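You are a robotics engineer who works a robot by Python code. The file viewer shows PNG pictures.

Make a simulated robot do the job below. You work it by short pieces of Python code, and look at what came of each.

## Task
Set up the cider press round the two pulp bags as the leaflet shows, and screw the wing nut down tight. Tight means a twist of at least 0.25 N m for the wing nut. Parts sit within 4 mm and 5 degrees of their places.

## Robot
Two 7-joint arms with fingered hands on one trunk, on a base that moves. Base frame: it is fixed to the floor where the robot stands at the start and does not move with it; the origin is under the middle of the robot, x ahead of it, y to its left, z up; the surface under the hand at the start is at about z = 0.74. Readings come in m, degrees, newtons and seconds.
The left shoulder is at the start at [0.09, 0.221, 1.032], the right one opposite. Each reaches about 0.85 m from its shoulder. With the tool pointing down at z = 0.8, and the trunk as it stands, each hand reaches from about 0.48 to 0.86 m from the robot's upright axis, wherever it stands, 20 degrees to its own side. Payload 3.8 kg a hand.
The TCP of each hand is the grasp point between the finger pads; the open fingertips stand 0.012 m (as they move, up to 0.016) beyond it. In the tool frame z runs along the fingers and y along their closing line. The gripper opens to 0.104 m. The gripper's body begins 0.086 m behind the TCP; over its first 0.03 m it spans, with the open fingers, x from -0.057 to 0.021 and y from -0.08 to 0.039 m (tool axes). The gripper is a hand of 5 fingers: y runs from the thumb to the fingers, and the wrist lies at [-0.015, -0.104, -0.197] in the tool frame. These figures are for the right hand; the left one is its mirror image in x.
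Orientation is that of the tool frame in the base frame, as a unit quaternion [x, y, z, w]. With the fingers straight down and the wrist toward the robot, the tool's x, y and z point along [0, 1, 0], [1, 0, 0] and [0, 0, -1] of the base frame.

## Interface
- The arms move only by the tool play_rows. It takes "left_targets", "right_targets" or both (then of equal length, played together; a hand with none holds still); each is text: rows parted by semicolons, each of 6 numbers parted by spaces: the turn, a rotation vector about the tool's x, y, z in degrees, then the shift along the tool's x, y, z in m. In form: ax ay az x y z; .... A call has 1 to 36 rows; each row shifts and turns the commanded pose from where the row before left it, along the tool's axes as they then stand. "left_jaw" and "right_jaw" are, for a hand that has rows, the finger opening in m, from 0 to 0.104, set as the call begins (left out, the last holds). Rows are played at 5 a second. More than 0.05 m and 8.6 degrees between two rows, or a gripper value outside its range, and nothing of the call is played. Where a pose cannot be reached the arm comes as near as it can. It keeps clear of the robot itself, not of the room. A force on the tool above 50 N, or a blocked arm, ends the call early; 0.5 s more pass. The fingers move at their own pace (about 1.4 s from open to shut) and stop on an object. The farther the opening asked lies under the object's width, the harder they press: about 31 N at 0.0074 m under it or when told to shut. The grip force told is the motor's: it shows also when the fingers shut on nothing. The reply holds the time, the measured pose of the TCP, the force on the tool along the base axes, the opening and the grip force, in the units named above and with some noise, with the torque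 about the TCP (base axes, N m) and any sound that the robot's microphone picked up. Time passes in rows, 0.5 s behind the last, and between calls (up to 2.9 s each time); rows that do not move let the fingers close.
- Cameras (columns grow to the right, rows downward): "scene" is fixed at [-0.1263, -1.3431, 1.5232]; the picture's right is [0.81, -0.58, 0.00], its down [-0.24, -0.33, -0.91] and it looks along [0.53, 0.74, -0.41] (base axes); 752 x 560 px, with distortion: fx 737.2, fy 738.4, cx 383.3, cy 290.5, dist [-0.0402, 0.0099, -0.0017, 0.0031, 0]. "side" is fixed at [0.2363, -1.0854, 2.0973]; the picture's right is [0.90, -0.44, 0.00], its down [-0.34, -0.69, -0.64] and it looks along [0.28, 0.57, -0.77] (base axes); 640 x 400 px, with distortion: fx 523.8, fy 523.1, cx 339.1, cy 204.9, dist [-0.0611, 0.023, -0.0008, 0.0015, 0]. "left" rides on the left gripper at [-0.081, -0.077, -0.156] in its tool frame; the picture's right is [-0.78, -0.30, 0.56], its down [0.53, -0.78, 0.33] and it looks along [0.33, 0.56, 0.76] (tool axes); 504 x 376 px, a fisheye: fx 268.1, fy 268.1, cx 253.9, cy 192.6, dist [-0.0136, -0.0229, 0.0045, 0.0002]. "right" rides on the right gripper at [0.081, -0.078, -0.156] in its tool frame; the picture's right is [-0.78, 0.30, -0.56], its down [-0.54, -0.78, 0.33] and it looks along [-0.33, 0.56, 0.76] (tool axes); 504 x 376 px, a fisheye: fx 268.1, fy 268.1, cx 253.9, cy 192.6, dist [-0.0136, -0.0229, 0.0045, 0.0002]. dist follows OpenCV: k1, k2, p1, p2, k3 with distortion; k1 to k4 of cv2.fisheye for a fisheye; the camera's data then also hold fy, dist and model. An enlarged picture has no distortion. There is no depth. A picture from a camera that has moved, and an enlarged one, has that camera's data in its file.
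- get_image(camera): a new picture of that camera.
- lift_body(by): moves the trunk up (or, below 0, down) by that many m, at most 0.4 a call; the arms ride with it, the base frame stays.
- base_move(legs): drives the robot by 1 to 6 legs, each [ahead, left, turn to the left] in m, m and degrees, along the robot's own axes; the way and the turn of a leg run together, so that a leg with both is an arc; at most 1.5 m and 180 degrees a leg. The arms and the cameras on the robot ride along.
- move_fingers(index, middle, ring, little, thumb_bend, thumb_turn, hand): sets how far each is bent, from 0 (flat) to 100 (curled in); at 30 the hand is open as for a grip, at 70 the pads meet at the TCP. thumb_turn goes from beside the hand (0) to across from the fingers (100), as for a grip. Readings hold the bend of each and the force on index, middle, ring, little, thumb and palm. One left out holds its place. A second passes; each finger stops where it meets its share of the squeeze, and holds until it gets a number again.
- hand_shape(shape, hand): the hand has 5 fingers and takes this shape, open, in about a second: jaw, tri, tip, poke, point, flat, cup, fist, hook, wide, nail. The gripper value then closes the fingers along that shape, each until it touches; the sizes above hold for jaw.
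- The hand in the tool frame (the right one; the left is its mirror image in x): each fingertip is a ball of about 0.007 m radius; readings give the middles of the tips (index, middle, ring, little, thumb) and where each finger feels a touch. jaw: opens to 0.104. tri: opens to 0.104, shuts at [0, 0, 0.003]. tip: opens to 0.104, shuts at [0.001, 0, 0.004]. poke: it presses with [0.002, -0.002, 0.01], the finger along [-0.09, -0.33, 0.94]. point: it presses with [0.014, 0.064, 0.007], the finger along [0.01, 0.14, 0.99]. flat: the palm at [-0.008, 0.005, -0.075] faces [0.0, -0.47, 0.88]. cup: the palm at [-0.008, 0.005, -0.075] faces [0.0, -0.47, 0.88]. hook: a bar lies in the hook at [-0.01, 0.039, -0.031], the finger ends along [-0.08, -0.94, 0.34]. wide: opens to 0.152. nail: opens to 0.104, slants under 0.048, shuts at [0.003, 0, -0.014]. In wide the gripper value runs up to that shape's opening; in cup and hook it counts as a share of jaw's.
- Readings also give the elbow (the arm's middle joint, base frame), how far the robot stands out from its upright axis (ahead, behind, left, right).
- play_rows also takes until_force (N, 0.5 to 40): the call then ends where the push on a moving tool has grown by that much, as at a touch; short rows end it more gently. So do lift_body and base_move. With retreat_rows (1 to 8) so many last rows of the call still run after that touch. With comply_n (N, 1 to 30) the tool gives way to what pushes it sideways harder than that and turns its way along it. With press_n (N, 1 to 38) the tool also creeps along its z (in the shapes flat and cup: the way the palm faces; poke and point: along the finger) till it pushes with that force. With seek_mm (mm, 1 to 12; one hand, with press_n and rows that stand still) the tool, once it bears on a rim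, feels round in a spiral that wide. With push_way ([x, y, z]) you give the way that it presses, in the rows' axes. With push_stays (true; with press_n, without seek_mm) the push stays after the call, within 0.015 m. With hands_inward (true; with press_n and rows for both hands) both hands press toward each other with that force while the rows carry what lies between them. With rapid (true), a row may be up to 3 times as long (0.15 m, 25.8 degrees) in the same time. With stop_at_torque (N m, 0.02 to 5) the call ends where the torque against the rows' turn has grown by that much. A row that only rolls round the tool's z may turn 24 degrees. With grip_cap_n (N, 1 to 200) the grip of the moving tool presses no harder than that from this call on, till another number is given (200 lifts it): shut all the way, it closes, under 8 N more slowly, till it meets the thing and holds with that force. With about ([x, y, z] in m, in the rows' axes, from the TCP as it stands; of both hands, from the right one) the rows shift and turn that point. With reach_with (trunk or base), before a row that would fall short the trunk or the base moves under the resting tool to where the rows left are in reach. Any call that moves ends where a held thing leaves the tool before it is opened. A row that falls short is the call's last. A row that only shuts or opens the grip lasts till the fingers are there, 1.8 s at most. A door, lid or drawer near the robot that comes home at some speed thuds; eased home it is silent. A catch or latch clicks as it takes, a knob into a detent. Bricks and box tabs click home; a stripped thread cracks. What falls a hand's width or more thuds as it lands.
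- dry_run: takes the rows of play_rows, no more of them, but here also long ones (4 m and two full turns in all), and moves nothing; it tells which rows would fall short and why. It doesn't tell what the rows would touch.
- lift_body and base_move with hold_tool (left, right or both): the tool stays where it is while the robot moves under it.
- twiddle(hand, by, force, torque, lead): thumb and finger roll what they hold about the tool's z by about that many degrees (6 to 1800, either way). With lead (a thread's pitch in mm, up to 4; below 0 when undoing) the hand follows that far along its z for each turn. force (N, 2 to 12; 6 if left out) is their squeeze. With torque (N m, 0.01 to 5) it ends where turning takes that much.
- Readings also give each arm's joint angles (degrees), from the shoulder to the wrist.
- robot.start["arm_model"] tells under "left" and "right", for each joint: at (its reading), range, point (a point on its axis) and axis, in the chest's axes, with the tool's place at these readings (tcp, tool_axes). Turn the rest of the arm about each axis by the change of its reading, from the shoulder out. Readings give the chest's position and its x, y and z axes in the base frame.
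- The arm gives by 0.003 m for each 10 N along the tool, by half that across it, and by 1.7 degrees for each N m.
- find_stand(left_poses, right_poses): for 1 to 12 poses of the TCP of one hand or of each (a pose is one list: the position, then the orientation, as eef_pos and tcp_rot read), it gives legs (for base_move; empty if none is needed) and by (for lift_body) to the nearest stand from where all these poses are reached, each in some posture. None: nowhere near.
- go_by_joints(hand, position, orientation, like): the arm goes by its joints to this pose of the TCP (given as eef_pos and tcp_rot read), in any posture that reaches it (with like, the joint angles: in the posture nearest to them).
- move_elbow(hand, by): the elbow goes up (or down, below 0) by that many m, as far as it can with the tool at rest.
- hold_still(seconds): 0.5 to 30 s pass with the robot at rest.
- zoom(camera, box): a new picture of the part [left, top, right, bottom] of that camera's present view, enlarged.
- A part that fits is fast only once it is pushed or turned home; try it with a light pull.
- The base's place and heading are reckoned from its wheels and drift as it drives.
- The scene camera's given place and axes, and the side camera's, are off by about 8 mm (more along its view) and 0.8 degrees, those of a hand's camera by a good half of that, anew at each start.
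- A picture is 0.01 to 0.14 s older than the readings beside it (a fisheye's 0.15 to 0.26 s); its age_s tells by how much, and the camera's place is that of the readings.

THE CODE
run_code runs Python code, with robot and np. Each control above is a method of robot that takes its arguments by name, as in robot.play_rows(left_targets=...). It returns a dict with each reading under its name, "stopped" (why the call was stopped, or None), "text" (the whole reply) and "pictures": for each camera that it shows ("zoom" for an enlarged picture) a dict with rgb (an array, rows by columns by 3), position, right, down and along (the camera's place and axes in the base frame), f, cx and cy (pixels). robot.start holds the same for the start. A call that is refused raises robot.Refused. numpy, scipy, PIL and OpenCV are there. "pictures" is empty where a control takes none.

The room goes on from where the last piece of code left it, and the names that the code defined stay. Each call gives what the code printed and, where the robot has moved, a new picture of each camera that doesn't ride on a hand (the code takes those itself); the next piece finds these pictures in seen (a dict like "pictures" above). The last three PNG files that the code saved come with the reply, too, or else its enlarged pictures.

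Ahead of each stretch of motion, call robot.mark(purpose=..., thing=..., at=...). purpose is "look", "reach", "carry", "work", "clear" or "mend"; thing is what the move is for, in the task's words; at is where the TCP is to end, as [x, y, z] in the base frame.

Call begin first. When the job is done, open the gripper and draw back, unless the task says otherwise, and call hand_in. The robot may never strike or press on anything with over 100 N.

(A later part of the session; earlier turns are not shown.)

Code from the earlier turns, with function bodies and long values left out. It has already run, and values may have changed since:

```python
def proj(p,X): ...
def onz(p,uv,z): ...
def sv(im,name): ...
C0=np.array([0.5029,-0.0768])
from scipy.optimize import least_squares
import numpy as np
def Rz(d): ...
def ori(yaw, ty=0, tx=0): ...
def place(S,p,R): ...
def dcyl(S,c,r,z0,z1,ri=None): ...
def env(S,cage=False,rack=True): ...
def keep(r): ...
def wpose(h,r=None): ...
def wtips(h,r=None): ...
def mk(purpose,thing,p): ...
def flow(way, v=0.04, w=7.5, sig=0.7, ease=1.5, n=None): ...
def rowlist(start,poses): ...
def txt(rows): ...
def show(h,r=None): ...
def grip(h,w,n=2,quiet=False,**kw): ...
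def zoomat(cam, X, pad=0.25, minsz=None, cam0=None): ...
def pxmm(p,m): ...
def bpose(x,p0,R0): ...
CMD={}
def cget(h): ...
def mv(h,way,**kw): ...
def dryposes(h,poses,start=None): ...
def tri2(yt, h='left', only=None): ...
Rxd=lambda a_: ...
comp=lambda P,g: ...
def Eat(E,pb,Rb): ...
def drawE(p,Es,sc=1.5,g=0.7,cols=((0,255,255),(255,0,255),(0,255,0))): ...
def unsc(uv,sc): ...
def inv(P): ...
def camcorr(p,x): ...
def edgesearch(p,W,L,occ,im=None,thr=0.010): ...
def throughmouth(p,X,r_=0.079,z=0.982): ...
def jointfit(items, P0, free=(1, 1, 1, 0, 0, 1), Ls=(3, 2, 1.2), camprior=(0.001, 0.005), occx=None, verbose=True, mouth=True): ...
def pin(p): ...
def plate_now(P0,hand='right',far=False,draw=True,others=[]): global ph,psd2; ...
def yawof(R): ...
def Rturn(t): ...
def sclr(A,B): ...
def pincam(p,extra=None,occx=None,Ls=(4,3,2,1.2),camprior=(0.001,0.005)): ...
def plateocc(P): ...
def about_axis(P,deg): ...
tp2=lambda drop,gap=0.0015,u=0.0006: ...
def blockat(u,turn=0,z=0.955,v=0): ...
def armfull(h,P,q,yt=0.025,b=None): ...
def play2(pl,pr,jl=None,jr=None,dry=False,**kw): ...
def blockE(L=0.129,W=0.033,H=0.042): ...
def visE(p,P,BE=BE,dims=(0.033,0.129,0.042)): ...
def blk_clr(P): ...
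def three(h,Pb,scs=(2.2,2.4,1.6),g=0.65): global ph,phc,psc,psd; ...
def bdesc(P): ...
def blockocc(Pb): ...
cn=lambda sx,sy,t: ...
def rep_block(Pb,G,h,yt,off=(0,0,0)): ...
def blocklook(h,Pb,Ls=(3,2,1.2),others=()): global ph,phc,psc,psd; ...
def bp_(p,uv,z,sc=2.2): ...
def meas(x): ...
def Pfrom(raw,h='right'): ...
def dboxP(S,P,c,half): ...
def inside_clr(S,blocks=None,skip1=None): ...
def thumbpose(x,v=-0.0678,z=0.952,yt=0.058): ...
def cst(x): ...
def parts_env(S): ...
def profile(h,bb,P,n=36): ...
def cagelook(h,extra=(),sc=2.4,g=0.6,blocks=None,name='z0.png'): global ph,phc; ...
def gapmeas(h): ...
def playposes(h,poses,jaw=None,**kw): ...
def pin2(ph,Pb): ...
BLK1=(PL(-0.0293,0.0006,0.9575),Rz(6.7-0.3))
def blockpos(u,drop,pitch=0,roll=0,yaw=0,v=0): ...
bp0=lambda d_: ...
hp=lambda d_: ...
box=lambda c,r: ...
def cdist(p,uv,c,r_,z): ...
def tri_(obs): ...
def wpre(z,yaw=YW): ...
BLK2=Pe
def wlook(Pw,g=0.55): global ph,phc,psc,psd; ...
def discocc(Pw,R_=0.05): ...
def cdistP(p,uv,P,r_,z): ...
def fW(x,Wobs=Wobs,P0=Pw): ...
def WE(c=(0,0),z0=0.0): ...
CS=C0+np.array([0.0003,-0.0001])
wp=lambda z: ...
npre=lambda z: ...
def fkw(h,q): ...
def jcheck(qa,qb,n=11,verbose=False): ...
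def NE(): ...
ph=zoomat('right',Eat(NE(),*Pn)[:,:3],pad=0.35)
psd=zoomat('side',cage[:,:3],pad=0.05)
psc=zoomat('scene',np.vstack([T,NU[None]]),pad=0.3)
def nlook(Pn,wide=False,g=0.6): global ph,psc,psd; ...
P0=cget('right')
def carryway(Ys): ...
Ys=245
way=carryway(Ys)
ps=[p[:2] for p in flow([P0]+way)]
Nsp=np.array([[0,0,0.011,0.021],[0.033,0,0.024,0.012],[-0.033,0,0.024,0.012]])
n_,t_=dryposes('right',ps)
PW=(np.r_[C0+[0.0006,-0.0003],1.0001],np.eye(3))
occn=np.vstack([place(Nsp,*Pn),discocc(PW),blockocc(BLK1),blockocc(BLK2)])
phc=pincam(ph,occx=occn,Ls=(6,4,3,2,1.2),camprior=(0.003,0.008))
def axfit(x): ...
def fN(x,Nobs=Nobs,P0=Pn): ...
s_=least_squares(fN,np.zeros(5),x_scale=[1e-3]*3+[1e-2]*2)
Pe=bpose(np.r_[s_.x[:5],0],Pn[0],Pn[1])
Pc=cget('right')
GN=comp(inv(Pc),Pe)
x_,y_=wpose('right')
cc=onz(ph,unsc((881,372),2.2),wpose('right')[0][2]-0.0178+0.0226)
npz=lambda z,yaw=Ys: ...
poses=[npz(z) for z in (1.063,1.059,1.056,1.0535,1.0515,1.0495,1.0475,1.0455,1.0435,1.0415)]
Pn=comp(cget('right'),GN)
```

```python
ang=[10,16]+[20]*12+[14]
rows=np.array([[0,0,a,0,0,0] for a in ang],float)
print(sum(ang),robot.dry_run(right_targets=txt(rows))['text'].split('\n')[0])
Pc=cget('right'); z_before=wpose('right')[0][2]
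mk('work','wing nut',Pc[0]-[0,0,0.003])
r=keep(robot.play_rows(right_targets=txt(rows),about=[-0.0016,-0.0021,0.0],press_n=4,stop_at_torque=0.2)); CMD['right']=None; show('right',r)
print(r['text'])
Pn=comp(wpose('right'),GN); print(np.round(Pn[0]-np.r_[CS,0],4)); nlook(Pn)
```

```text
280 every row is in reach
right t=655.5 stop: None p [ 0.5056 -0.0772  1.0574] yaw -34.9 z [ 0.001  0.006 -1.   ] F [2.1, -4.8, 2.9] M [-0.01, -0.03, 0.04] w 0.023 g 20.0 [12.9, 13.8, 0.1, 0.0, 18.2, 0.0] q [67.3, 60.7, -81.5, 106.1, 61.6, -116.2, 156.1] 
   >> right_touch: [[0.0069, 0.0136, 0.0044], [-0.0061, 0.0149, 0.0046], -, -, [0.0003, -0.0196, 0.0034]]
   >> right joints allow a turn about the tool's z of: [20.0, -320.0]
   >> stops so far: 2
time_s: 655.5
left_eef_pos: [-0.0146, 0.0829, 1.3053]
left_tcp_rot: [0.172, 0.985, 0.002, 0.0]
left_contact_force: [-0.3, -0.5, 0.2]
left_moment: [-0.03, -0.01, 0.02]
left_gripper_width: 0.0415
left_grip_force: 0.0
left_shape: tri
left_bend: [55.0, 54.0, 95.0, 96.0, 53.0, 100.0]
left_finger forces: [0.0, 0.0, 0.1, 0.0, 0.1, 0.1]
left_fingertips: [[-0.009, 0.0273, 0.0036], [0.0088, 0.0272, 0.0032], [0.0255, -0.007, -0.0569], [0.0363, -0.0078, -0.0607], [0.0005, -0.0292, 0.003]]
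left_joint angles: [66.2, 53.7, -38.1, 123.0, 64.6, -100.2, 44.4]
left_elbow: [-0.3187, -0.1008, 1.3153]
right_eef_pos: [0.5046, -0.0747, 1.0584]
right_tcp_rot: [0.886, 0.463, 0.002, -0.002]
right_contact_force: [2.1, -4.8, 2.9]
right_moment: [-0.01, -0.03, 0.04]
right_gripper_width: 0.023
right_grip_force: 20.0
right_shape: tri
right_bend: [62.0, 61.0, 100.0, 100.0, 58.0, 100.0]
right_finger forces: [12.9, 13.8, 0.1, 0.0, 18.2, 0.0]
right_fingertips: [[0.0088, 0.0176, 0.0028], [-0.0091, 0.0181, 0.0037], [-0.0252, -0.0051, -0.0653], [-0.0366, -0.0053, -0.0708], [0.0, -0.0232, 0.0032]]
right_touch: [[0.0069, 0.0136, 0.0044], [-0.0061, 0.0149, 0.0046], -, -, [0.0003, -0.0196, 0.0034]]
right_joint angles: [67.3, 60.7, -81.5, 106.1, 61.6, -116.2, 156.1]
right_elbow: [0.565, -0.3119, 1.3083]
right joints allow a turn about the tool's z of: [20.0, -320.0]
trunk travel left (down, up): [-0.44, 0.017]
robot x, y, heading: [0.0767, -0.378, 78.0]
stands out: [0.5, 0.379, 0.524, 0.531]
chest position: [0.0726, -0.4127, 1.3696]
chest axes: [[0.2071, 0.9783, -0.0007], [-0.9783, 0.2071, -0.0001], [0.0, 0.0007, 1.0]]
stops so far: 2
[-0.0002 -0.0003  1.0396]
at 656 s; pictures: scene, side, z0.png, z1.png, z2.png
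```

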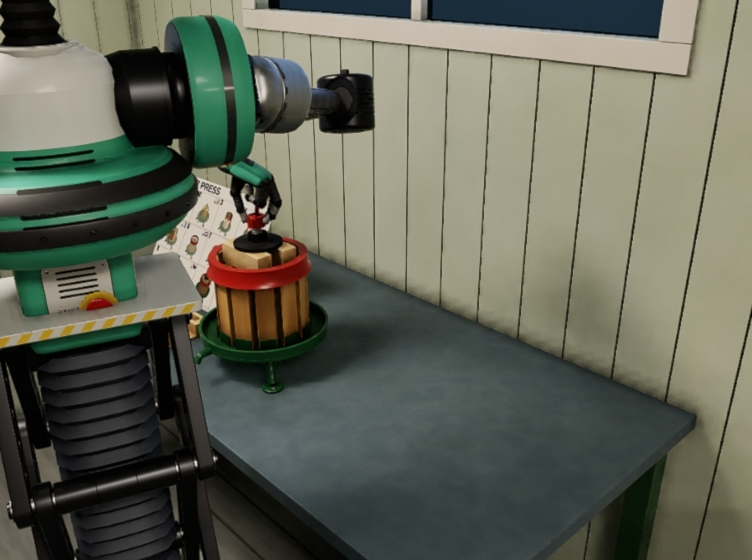

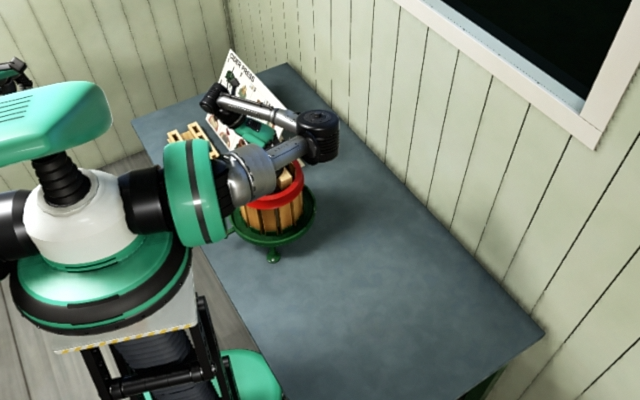

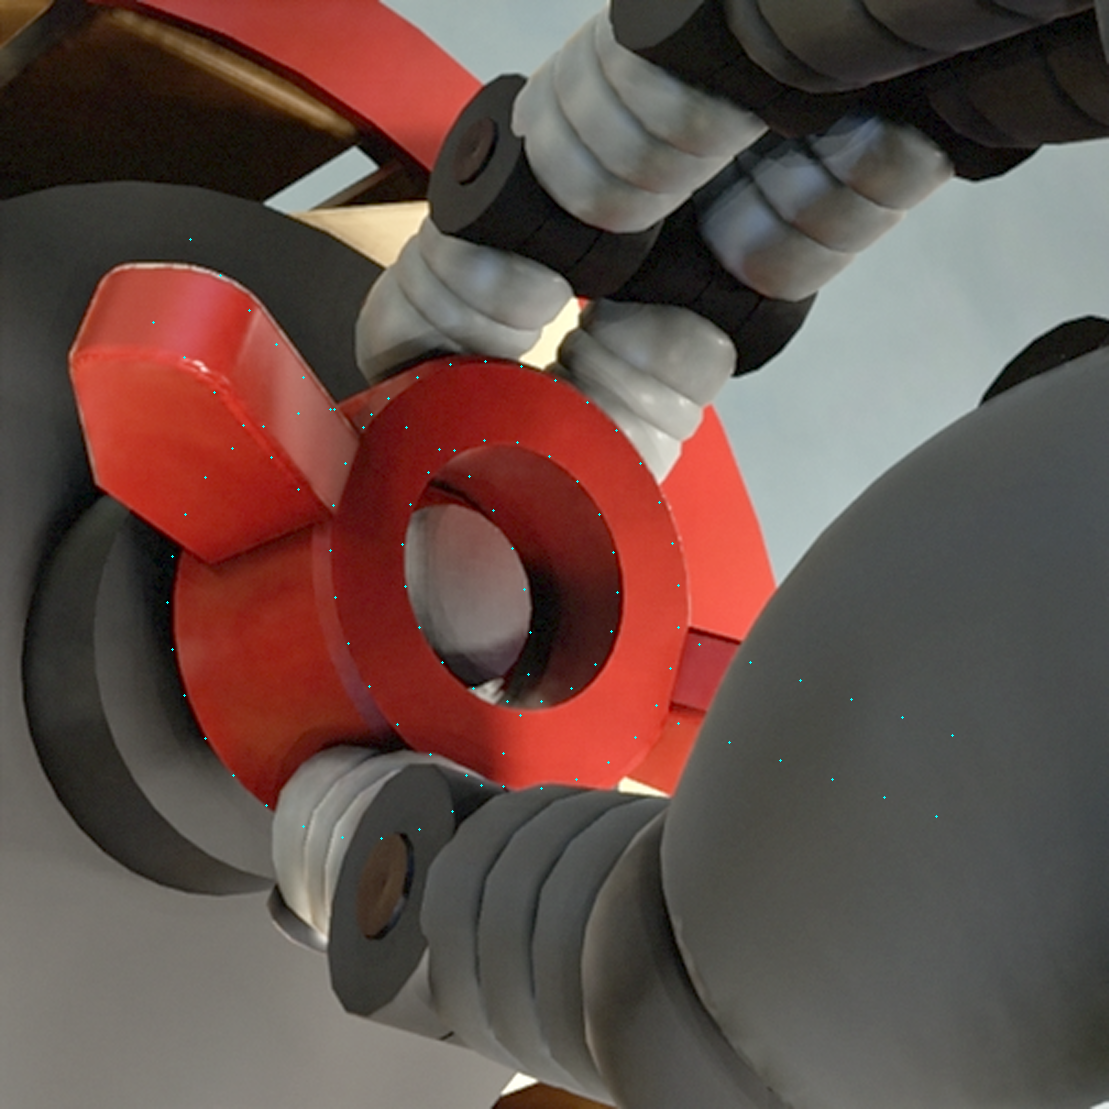

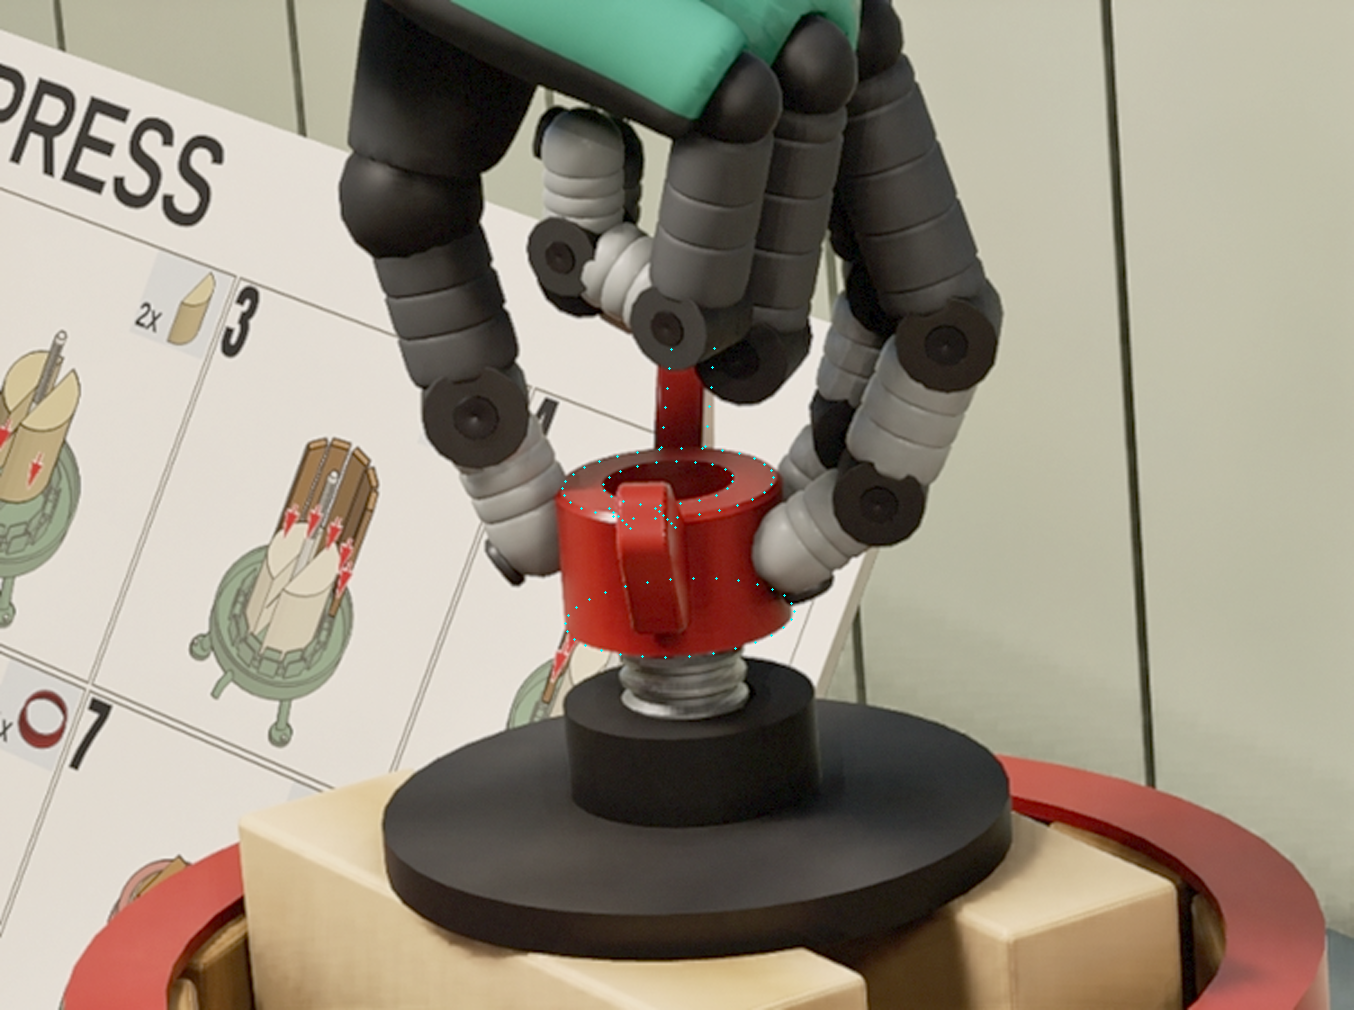

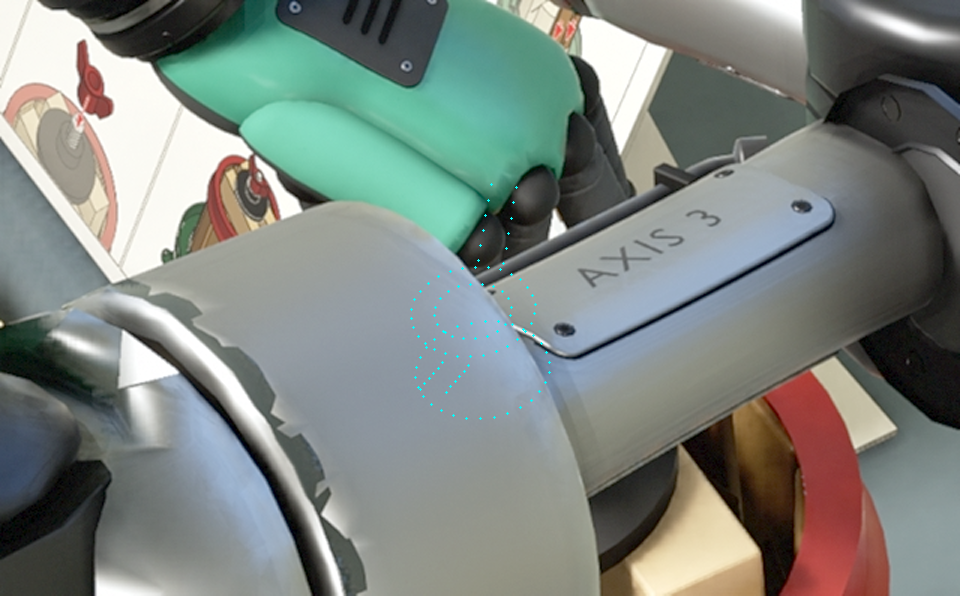

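```python
CMD['right']=None; P0=cget('right'); print(P0[0],yawof(P0[1]))
TIPP=np.array([0.014,0.064,0.007]); RP=ori(150)@Rxd(11)
print(np.round(RP@[0.01,0.14,0.99],3))
tipat=lambda a,z,r_=0.031: np.r_[CS+r_*np.array([np.cos(np.radians(a)),np.sin(np.radians(a))]),z]
fp=lambda a,z,r_=0.031: (tipat(a,z,r_)-RP@TIPP,RP)
Pend=fp(130,1.088); print(np.round(Pend[0],4))
y0=yawof(P0[1])
ps=[(P0[0]+[0,0,0.008],P0[1]),(P0[0]+[0,0,0.022],P0[1]),(P0[0]+[0,0,0.036],Rz(5)@P0[1])]
base=ps[-1][0]
n=22
for i in range(1,n+1):
    t=i/n; yaw=y0+5+(150-y0-5)*t; s=t*t*(3-2*t)
    ps.append((base+(Pend[0]-base)*np.array([s,s,min(1,3*t)]),ori(yaw)@Rxd(11*s)))
rows=rowlist(P0,ps); print(np.round(np.linalg.norm(np.array(rows)[:,:3],axis=1).max(),2))
print(dryposes('right',ps+[fp(a,1.05) for a in range(130,-231,-45)]))
```

```text
[ 0.5053 -0.0754  1.0575] -34.999207375689245
[ 0.04  -0.034 -0.999]
[ 0.5435 -0.0718  1.1071]
8.22
(34, ['every row is in reach'])
at 656 s; pictures: scene, side
```

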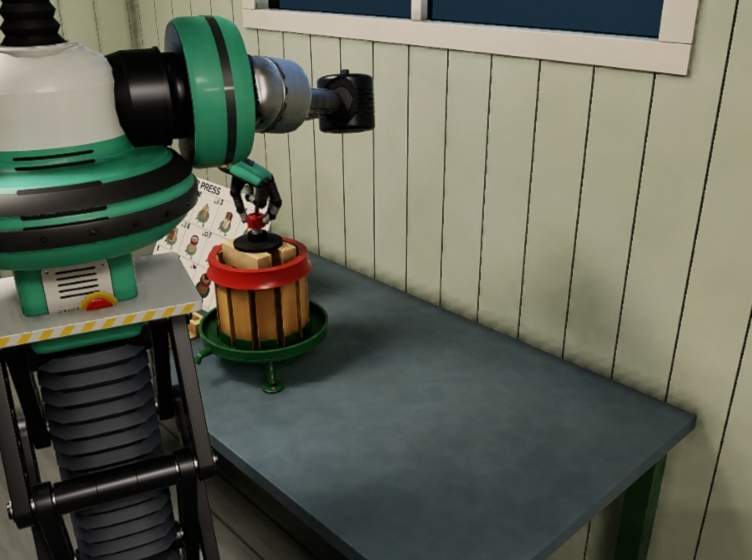

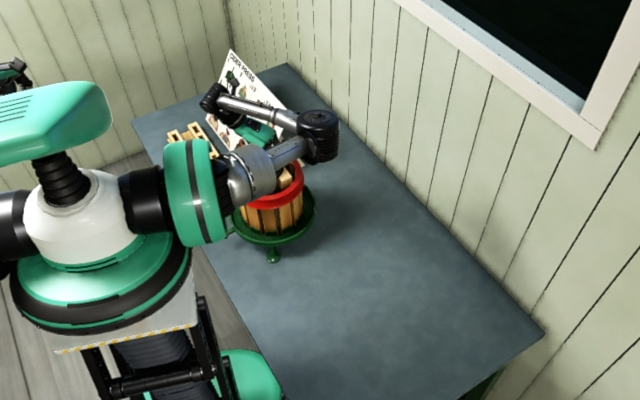

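```python
mk('clear','wing nut',Pend[0])
r=grip('right',0.052,n=3); print(r['right_finger forces']); assert max(r['right_finger forces'])<1
P0b=cget('right'); print(P0b[0]-P0[0])
mk('reach','wing nut',Pend[0])
r=playposes('right',ps,0.052)
assert not r['stopped']
r=keep(robot.hand_shape(shape='point',hand='right')); show('right',r); print(r['right_fingertips'],r['right_bend'])
ZN=1.0395; AN=55.0
def nutP(a,z): return (np.r_[CS,z],Rz(a))
def slook(Pn,g=0.6,pad=0.5):
    global ph,psc,psd
    X=Eat(NE(),*Pn)[:,:3]; T=wtips('right'); Tt=np.c_[T,np.zeros((len(T),3))]
    ph=zoomat('right',np.vstack([X,T[:1]]),pad=0.3); psc=zoomat('scene',np.vstack([X,T[:1]]),pad=pad)
    sv(drawE(ph,[Eat(NE(),*Pn),Tt],sc=2.0,g=g),'z0.png'); sv(drawE(psc,[Eat(NE(),*Pn),Tt],sc=1.8,g=g),'z1.png')
slook(nutP(AN,ZN))
```

```text
right t=657.8 stop: None p [ 0.5067 -0.076   1.0584] yaw -34.8 z [ 0.001  0.006 -1.   ] F [0.4, 0.0, -0.5] M [0.04, 0.01, 0.01] w 0.0523 g 0.1 [0.0, 0.0, 0.1, 0.0, 0.1, 0.1] q [67.3, 60.7, -81.5, 106.0, 61.6, -116.1, 156.0] 
   >> left_mean force: [0.08, 0.01, -0.18]
   >> right_mean force: [0.26, -0.78, 0.68]
   >> right joints allow a turn about the tool's z of: [20.0, -320.0]
   >> stops so far: 2
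[0.0, 0.0, 0.1, 0.0, 0.1, 0.1]
[0. 0. 0.]
right t=663.2 stop: None p [ 0.5431 -0.0716  1.1073] yaw 150.2 z [ 0.163 -0.091 -0.982] F [0.0, 0.1, -1.0] M [0.0, -0.06, 0.0] w 0.0523 g 0.1 [0.0, 0.0, 0.1, 0.1, 0.1, 0.0] q [78.6, 83.3, -85.9, 97.6, 111.1, -69.9, -63.5] 
   >> right joints allow a turn about the tool's z of: [200.0, -130.0]
   >> stops so far: 2
right t=664.8 stop: None p [ 0.5428 -0.0725  1.1077] yaw 149.9 z [ 0.162 -0.092 -0.982] F [0.5, 0.3, 0.1] M [-0.01, -0.01, 0.0] w 0.0001 g 0.1 [0.1, 0.0, 0.0, 0.0, 0.1, 0.0] q [78.7, 83.4, -85.8, 97.6, 111.1, -69.9, -63.3] 
   >> stops so far: 2
[[0.0138, 0.0639, -0.0005], [-0.0093, -0.0078, -0.0523], [-0.0246, -0.0101, -0.059], [-0.0358, -0.0107, -0.0608], [0.0177, 0.0332, -0.0261]] [27.0, 96.0, 98.0, 96.0, 98.0, 59.0]
at 665 s; pictures: scene, side, z0.png, z1.png
```

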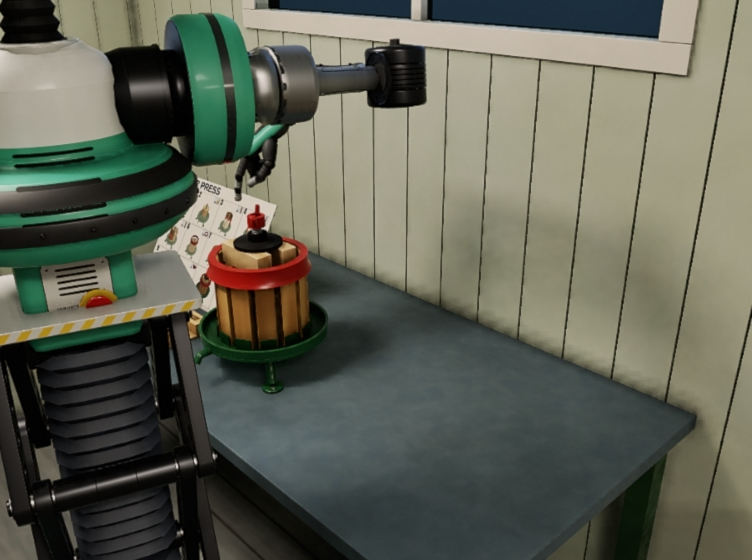

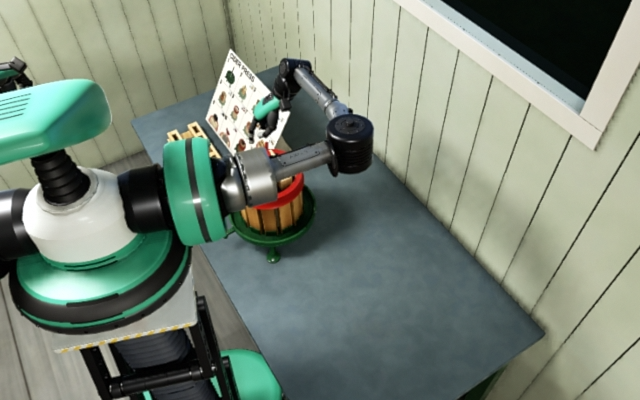

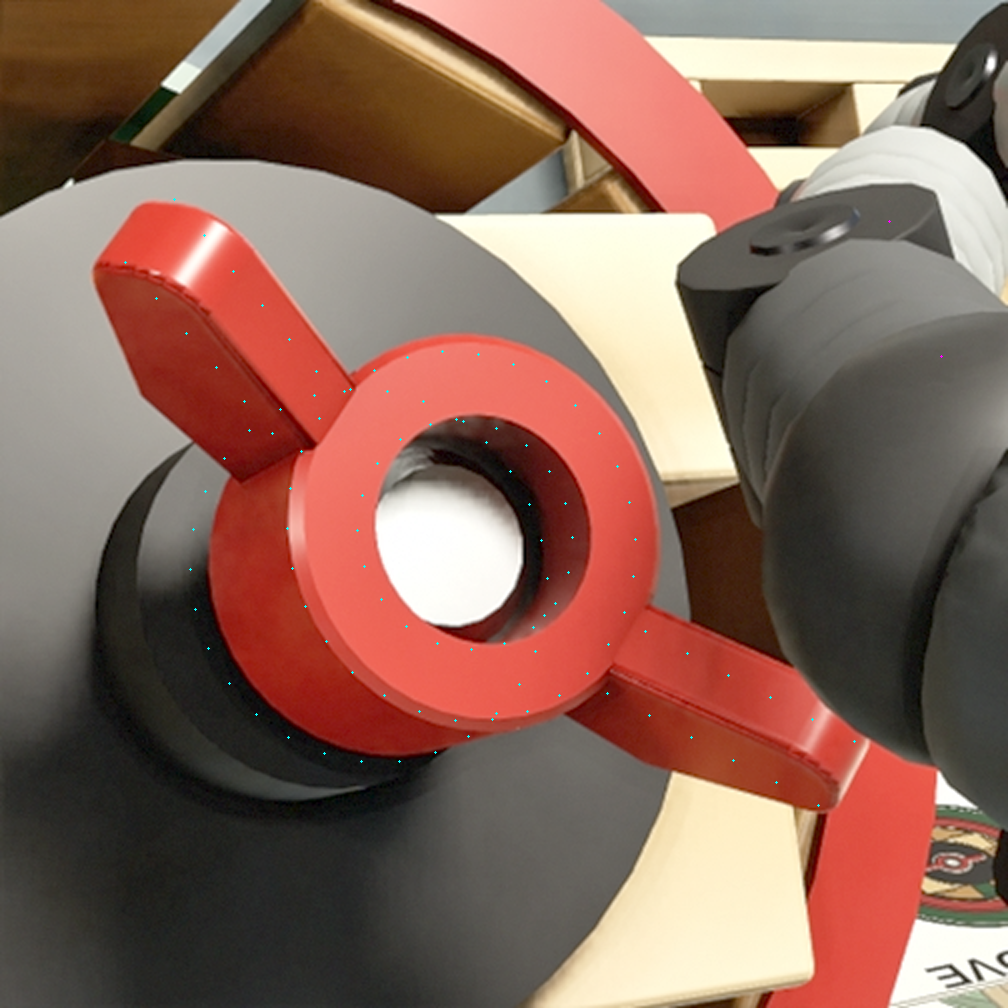

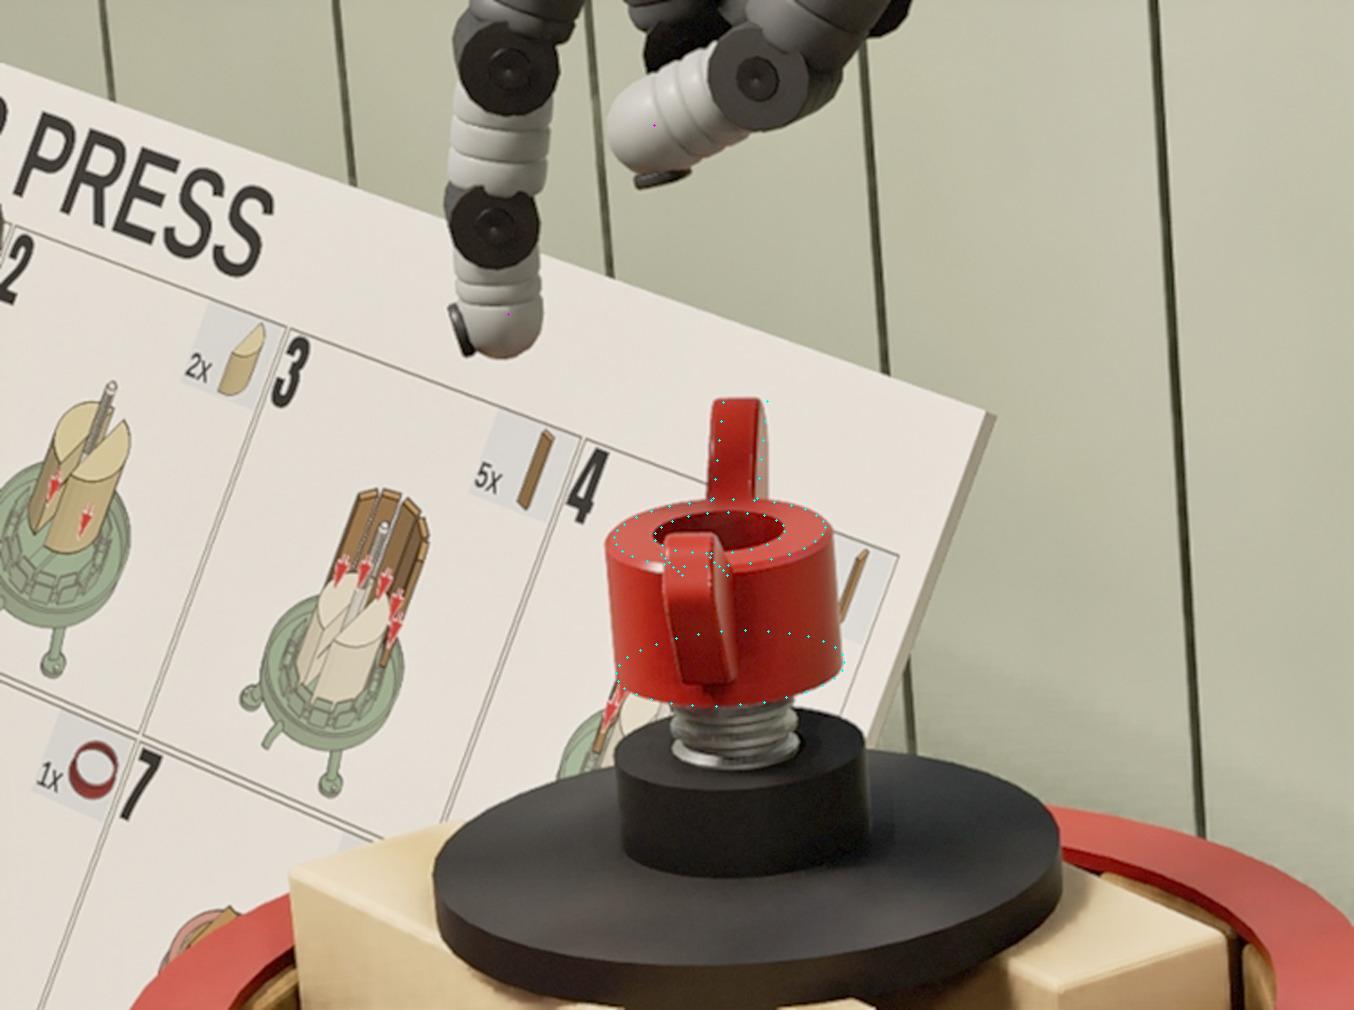

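```python
def zfit(p,picks,r_,c=CS,sc=1.8):
    s=least_squares(lambda x: np.array([cdistP(p,unsc(uv,sc),(np.r_[c,x[0]],np.eye(3)),r_,0) for uv in picks]),[1.03],x_scale=1e-3); return s.x[0],np.round(s.fun,1)
zn=zfit(psc,[(730,706),(660,703),(800,694)],0.018); zw=zfit(psc,[(742,790),(670,786),(815,776)],0.020,PW[0][:2]); print(zn,zw,'turn left',(zn[0]-zw[0])/0.004*360)
ZN=zn[0]; ZW=zw[0]
TIPC=np.array([0.0138,0.0639,-0.0005]); OFF=np.array([0.0012,-0.0006,0])
fp=lambda a,z,r_=0.033: (tipat(a,z,r_)+OFF-RP@TIPC,RP)
A0=AN+21
zf=lambda a: ZN+0.0205-0.004*max(0,A0-a)/360
ps=[fp(130,1.085),fp(127,1.072),fp(118,1.063),fp(103,zf(103)),fp(86,zf(86)),fp(66,zf(66))]+[fp(a,zf(a)) for a in list(range(42,-319,-28))+[-312,-322]]
print(len(ps),dryposes('right',ps))
mk('work','wing nut',ps[-1][0])
r=playposes('right',ps)
AF=-322; ANn=AF-21
slook(nutP(ANn,ZN-0.004*(AN-ANn)/360)); print(r['right_fingertips'],r['right_finger forces'])
```

```text
(np.float64(1.028430672130764), array([-1.6,  0.9,  0.7])) (np.float64(1.026097631871566), array([ 0.1, -0.1, -0.1])) turn left 209.97362332781046
21 (21, ['every row is in reach'])
right t=669.5 stop: None p [ 0.5922 -0.0753  1.0557] yaw 149.9 z [ 0.162 -0.092 -0.982] F [-1.2, 1.7, -0.5] M [0.02, 0.0, -0.09] w 0.0959 g 0.1 [1.2, 0.0, 0.0, 0.0, 0.0, 0.1] q [69.1, 80.8, -82.8, 86.1, 113.6, -67.4, -74.9] 
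   >> right_touch: [[0.0167, 0.0524, -0.0234], -, -, -, -]
   >> right joints allow a turn about the tool's z of: [210.0, -120.0]
   >> stops so far: 2
[[0.0134, 0.0615, -0.0008], [-0.0093, -0.0066, -0.0571], [-0.0255, -0.0097, -0.062], [-0.0361, -0.0101, -0.0671], [0.0169, 0.0307, -0.0275]] [1.2, 0.0, 0.0, 0.0, 0.0, 0.1]
at 669 s; pictures: scene, side, z0.png, z1.png
```

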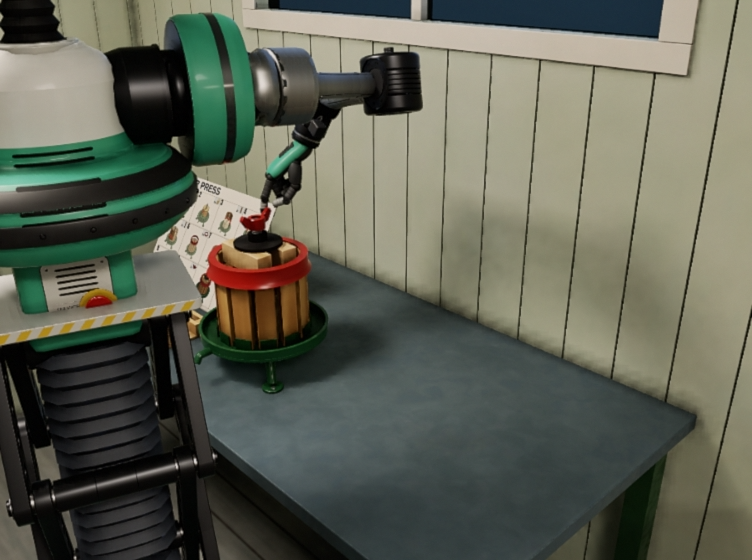

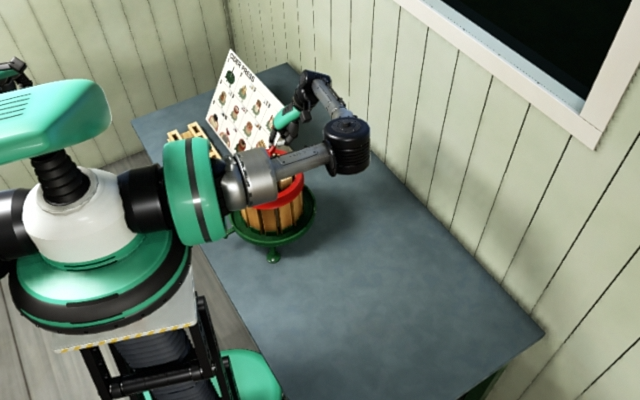

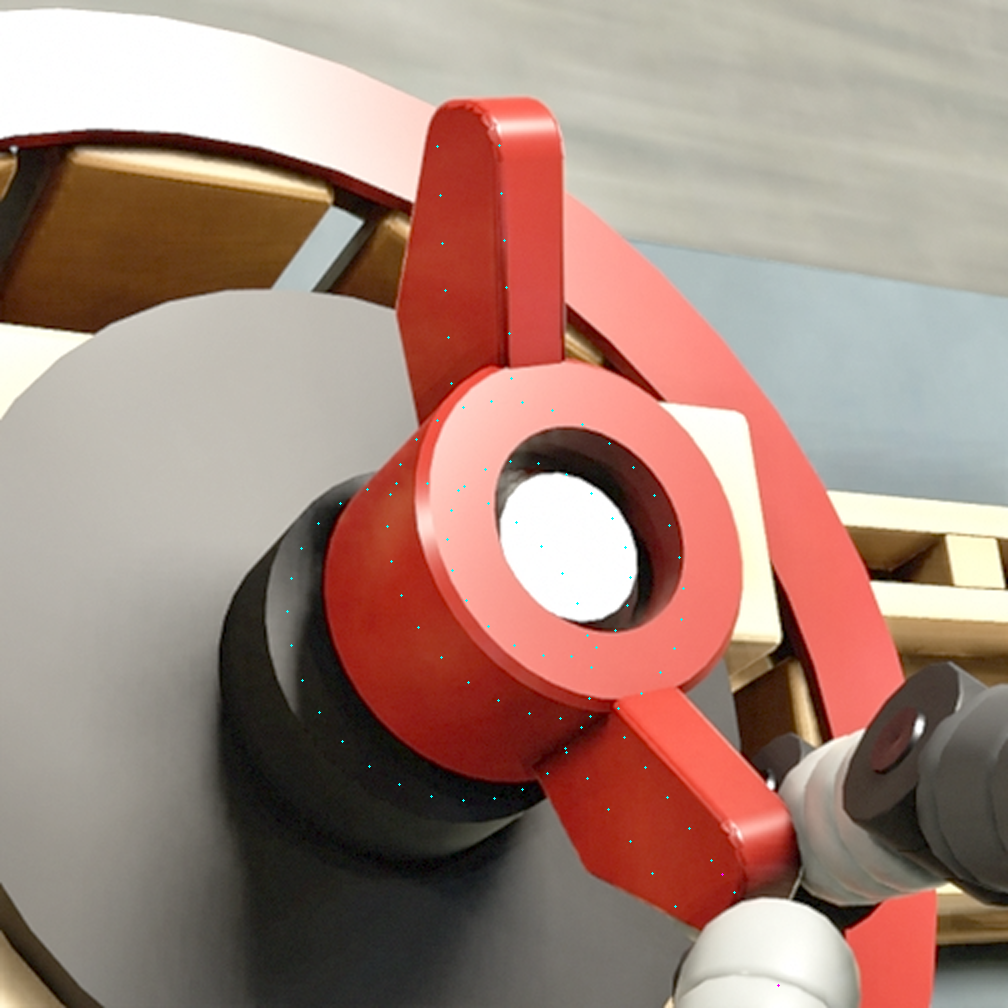

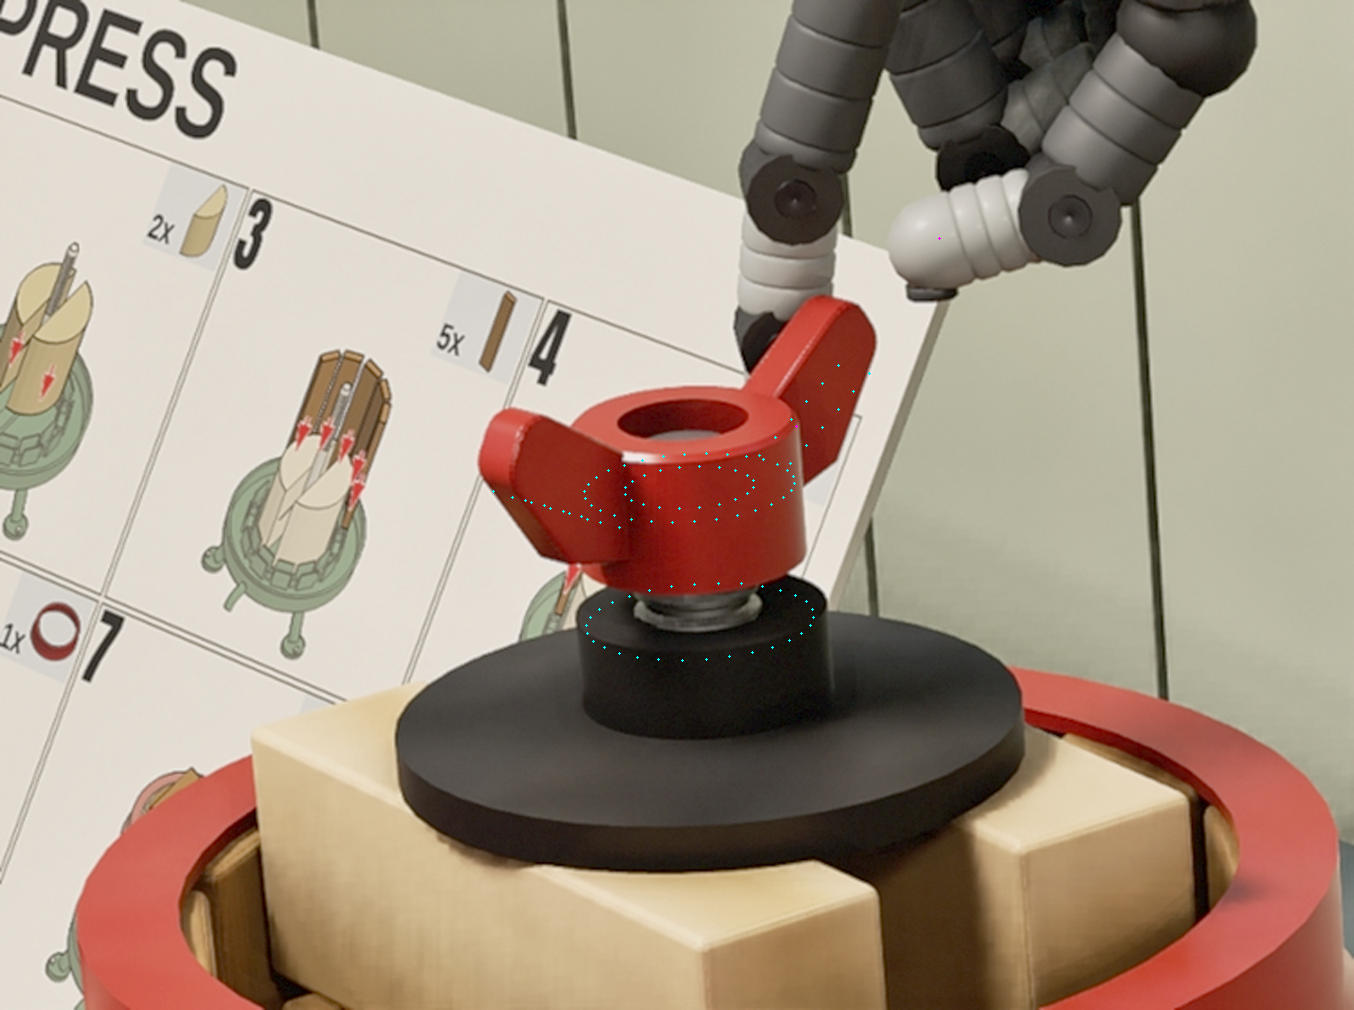

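```python
def zfit(p,picks,r_,z0,c=CS,sc=1.8):
    s=least_squares(lambda x: np.array([cdistP(p,unsc(uv,sc),(np.r_[c,x[0]],np.eye(3)),r_,0) for uv in picks]),[z0],x_scale=1e-3); return s.x[0],np.round(s.fun,1)
zn=zfit(psc,[(694,595),(630,591),(760,584)],0.018,1.035); zb=zfit(psc,[(683,399),(683,440)],0.0102,1.058); zw=zfit(psc,[(700,649),(630,644),(780,636)],0.020,1.026,PW[0][:2]); print(zn,zb,zb[0]-0.0226,zw,'turn left',(zn[0]-zw[0])/0.004*360)
w1=onz(psc,unsc((510,410),1.8),zn[0]+0.033); w2=onz(psc,unsc((835,298),1.8),zn[0]+0.033); print('wing angle',np.degrees(np.arctan2(*(w2-w1)[[1,0]])))
sv(drawE(psc,[Eat(NE(),*nutP(20,zn[0])),Eat(WE(),*PW)],sc=1.8,g=0.6),'z0.png')
```

```text
(np.float64(1.0349107278802292), array([ 0.1, -0.1, -0. ])) (np.float64(1.0579413837348748), array([-0., -0.])) 1.0353413837348748 (np.float64(1.0265374433963679), array([ 0. , -0.2,  0.2])) turn left 753.5956035475189
wing angle 15.591115848577921
at 669 s; pictures: z0.png
```

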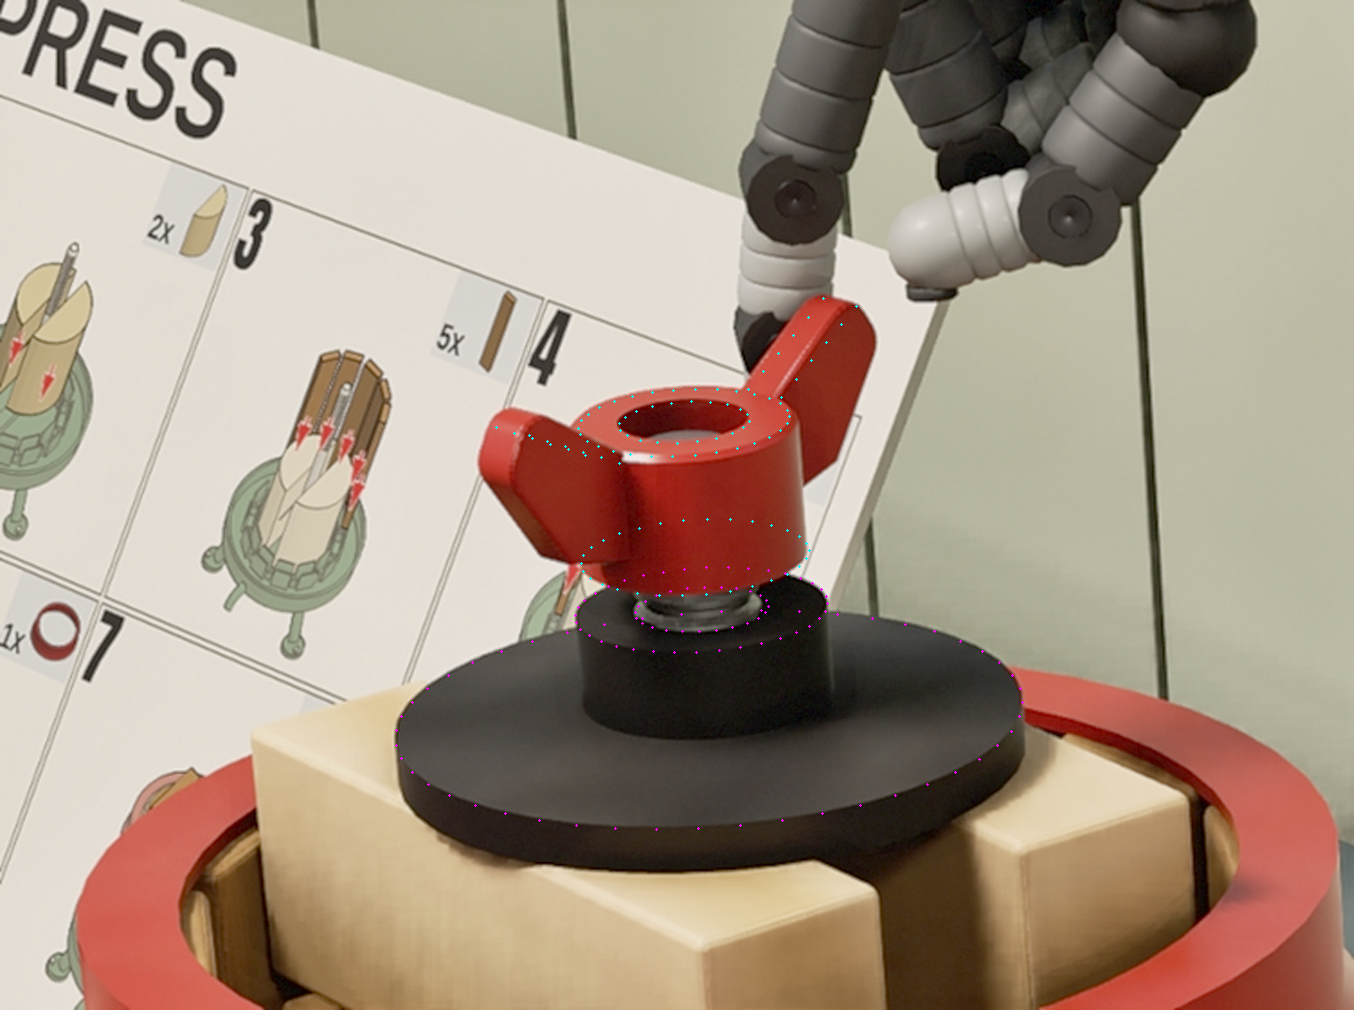

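```python
ZN=1.035; A0=-322
zf=lambda a: ZN+0.019-0.004*(A0-a)/360
angs=[-332,-350]+list(range(-378,-995,-28))+[-1004]
ps=[fp(a,z) for a,z in zip(angs,[1.047,1.051]+[zf(a) for a in angs[2:]])]
print(len(ps),angs[-3:],dryposes('right',ps))
mk('work','wing nut',ps[-1][0])
r=playposes('right',ps)
AF=angs[-1]; ANn=AF-21; ZNn=ZN-0.004*(A0-AF)/360
slook(nutP(ANn,ZNn)); print(r['right_fingertips'],r['right_finger forces'],ANn%360,ZNn)
```

```text
26 [-966, -994, -1004] (26, ['every row is in reach'])
right t=675.2 stop: None p [ 0.5739 -0.065   1.0567] yaw 150.2 z [ 0.165 -0.095 -0.982] F [-1.9, 0.6, -0.7] M [-0.01, -0.01, 0.0] w 0.0959 g 0.2 [1.3, 0.0, 0.1, 0.0, 0.0, 0.0] q [66.8, 79.0, -79.9, 87.6, 111.3, -67.1, -71.4] 
   >> right_touch: [[0.0129, 0.0568, -0.0003], -, -, -, -]
   >> right joints allow a turn about the tool's z of: [210.0, -120.0]
   >> stops so far: 2
[[0.0129, 0.0634, -0.001], [-0.0093, -0.0066, -0.0571], [-0.0255, -0.0097, -0.062], [-0.0361, -0.0101, -0.0671], [0.0169, 0.0307, -0.0275]] [1.3, 0.0, 0.1, 0.0, 0.0, 0.0] 55 1.0274222222222222
at 675 s; pictures: scene, side, z0.png, z1.png
```

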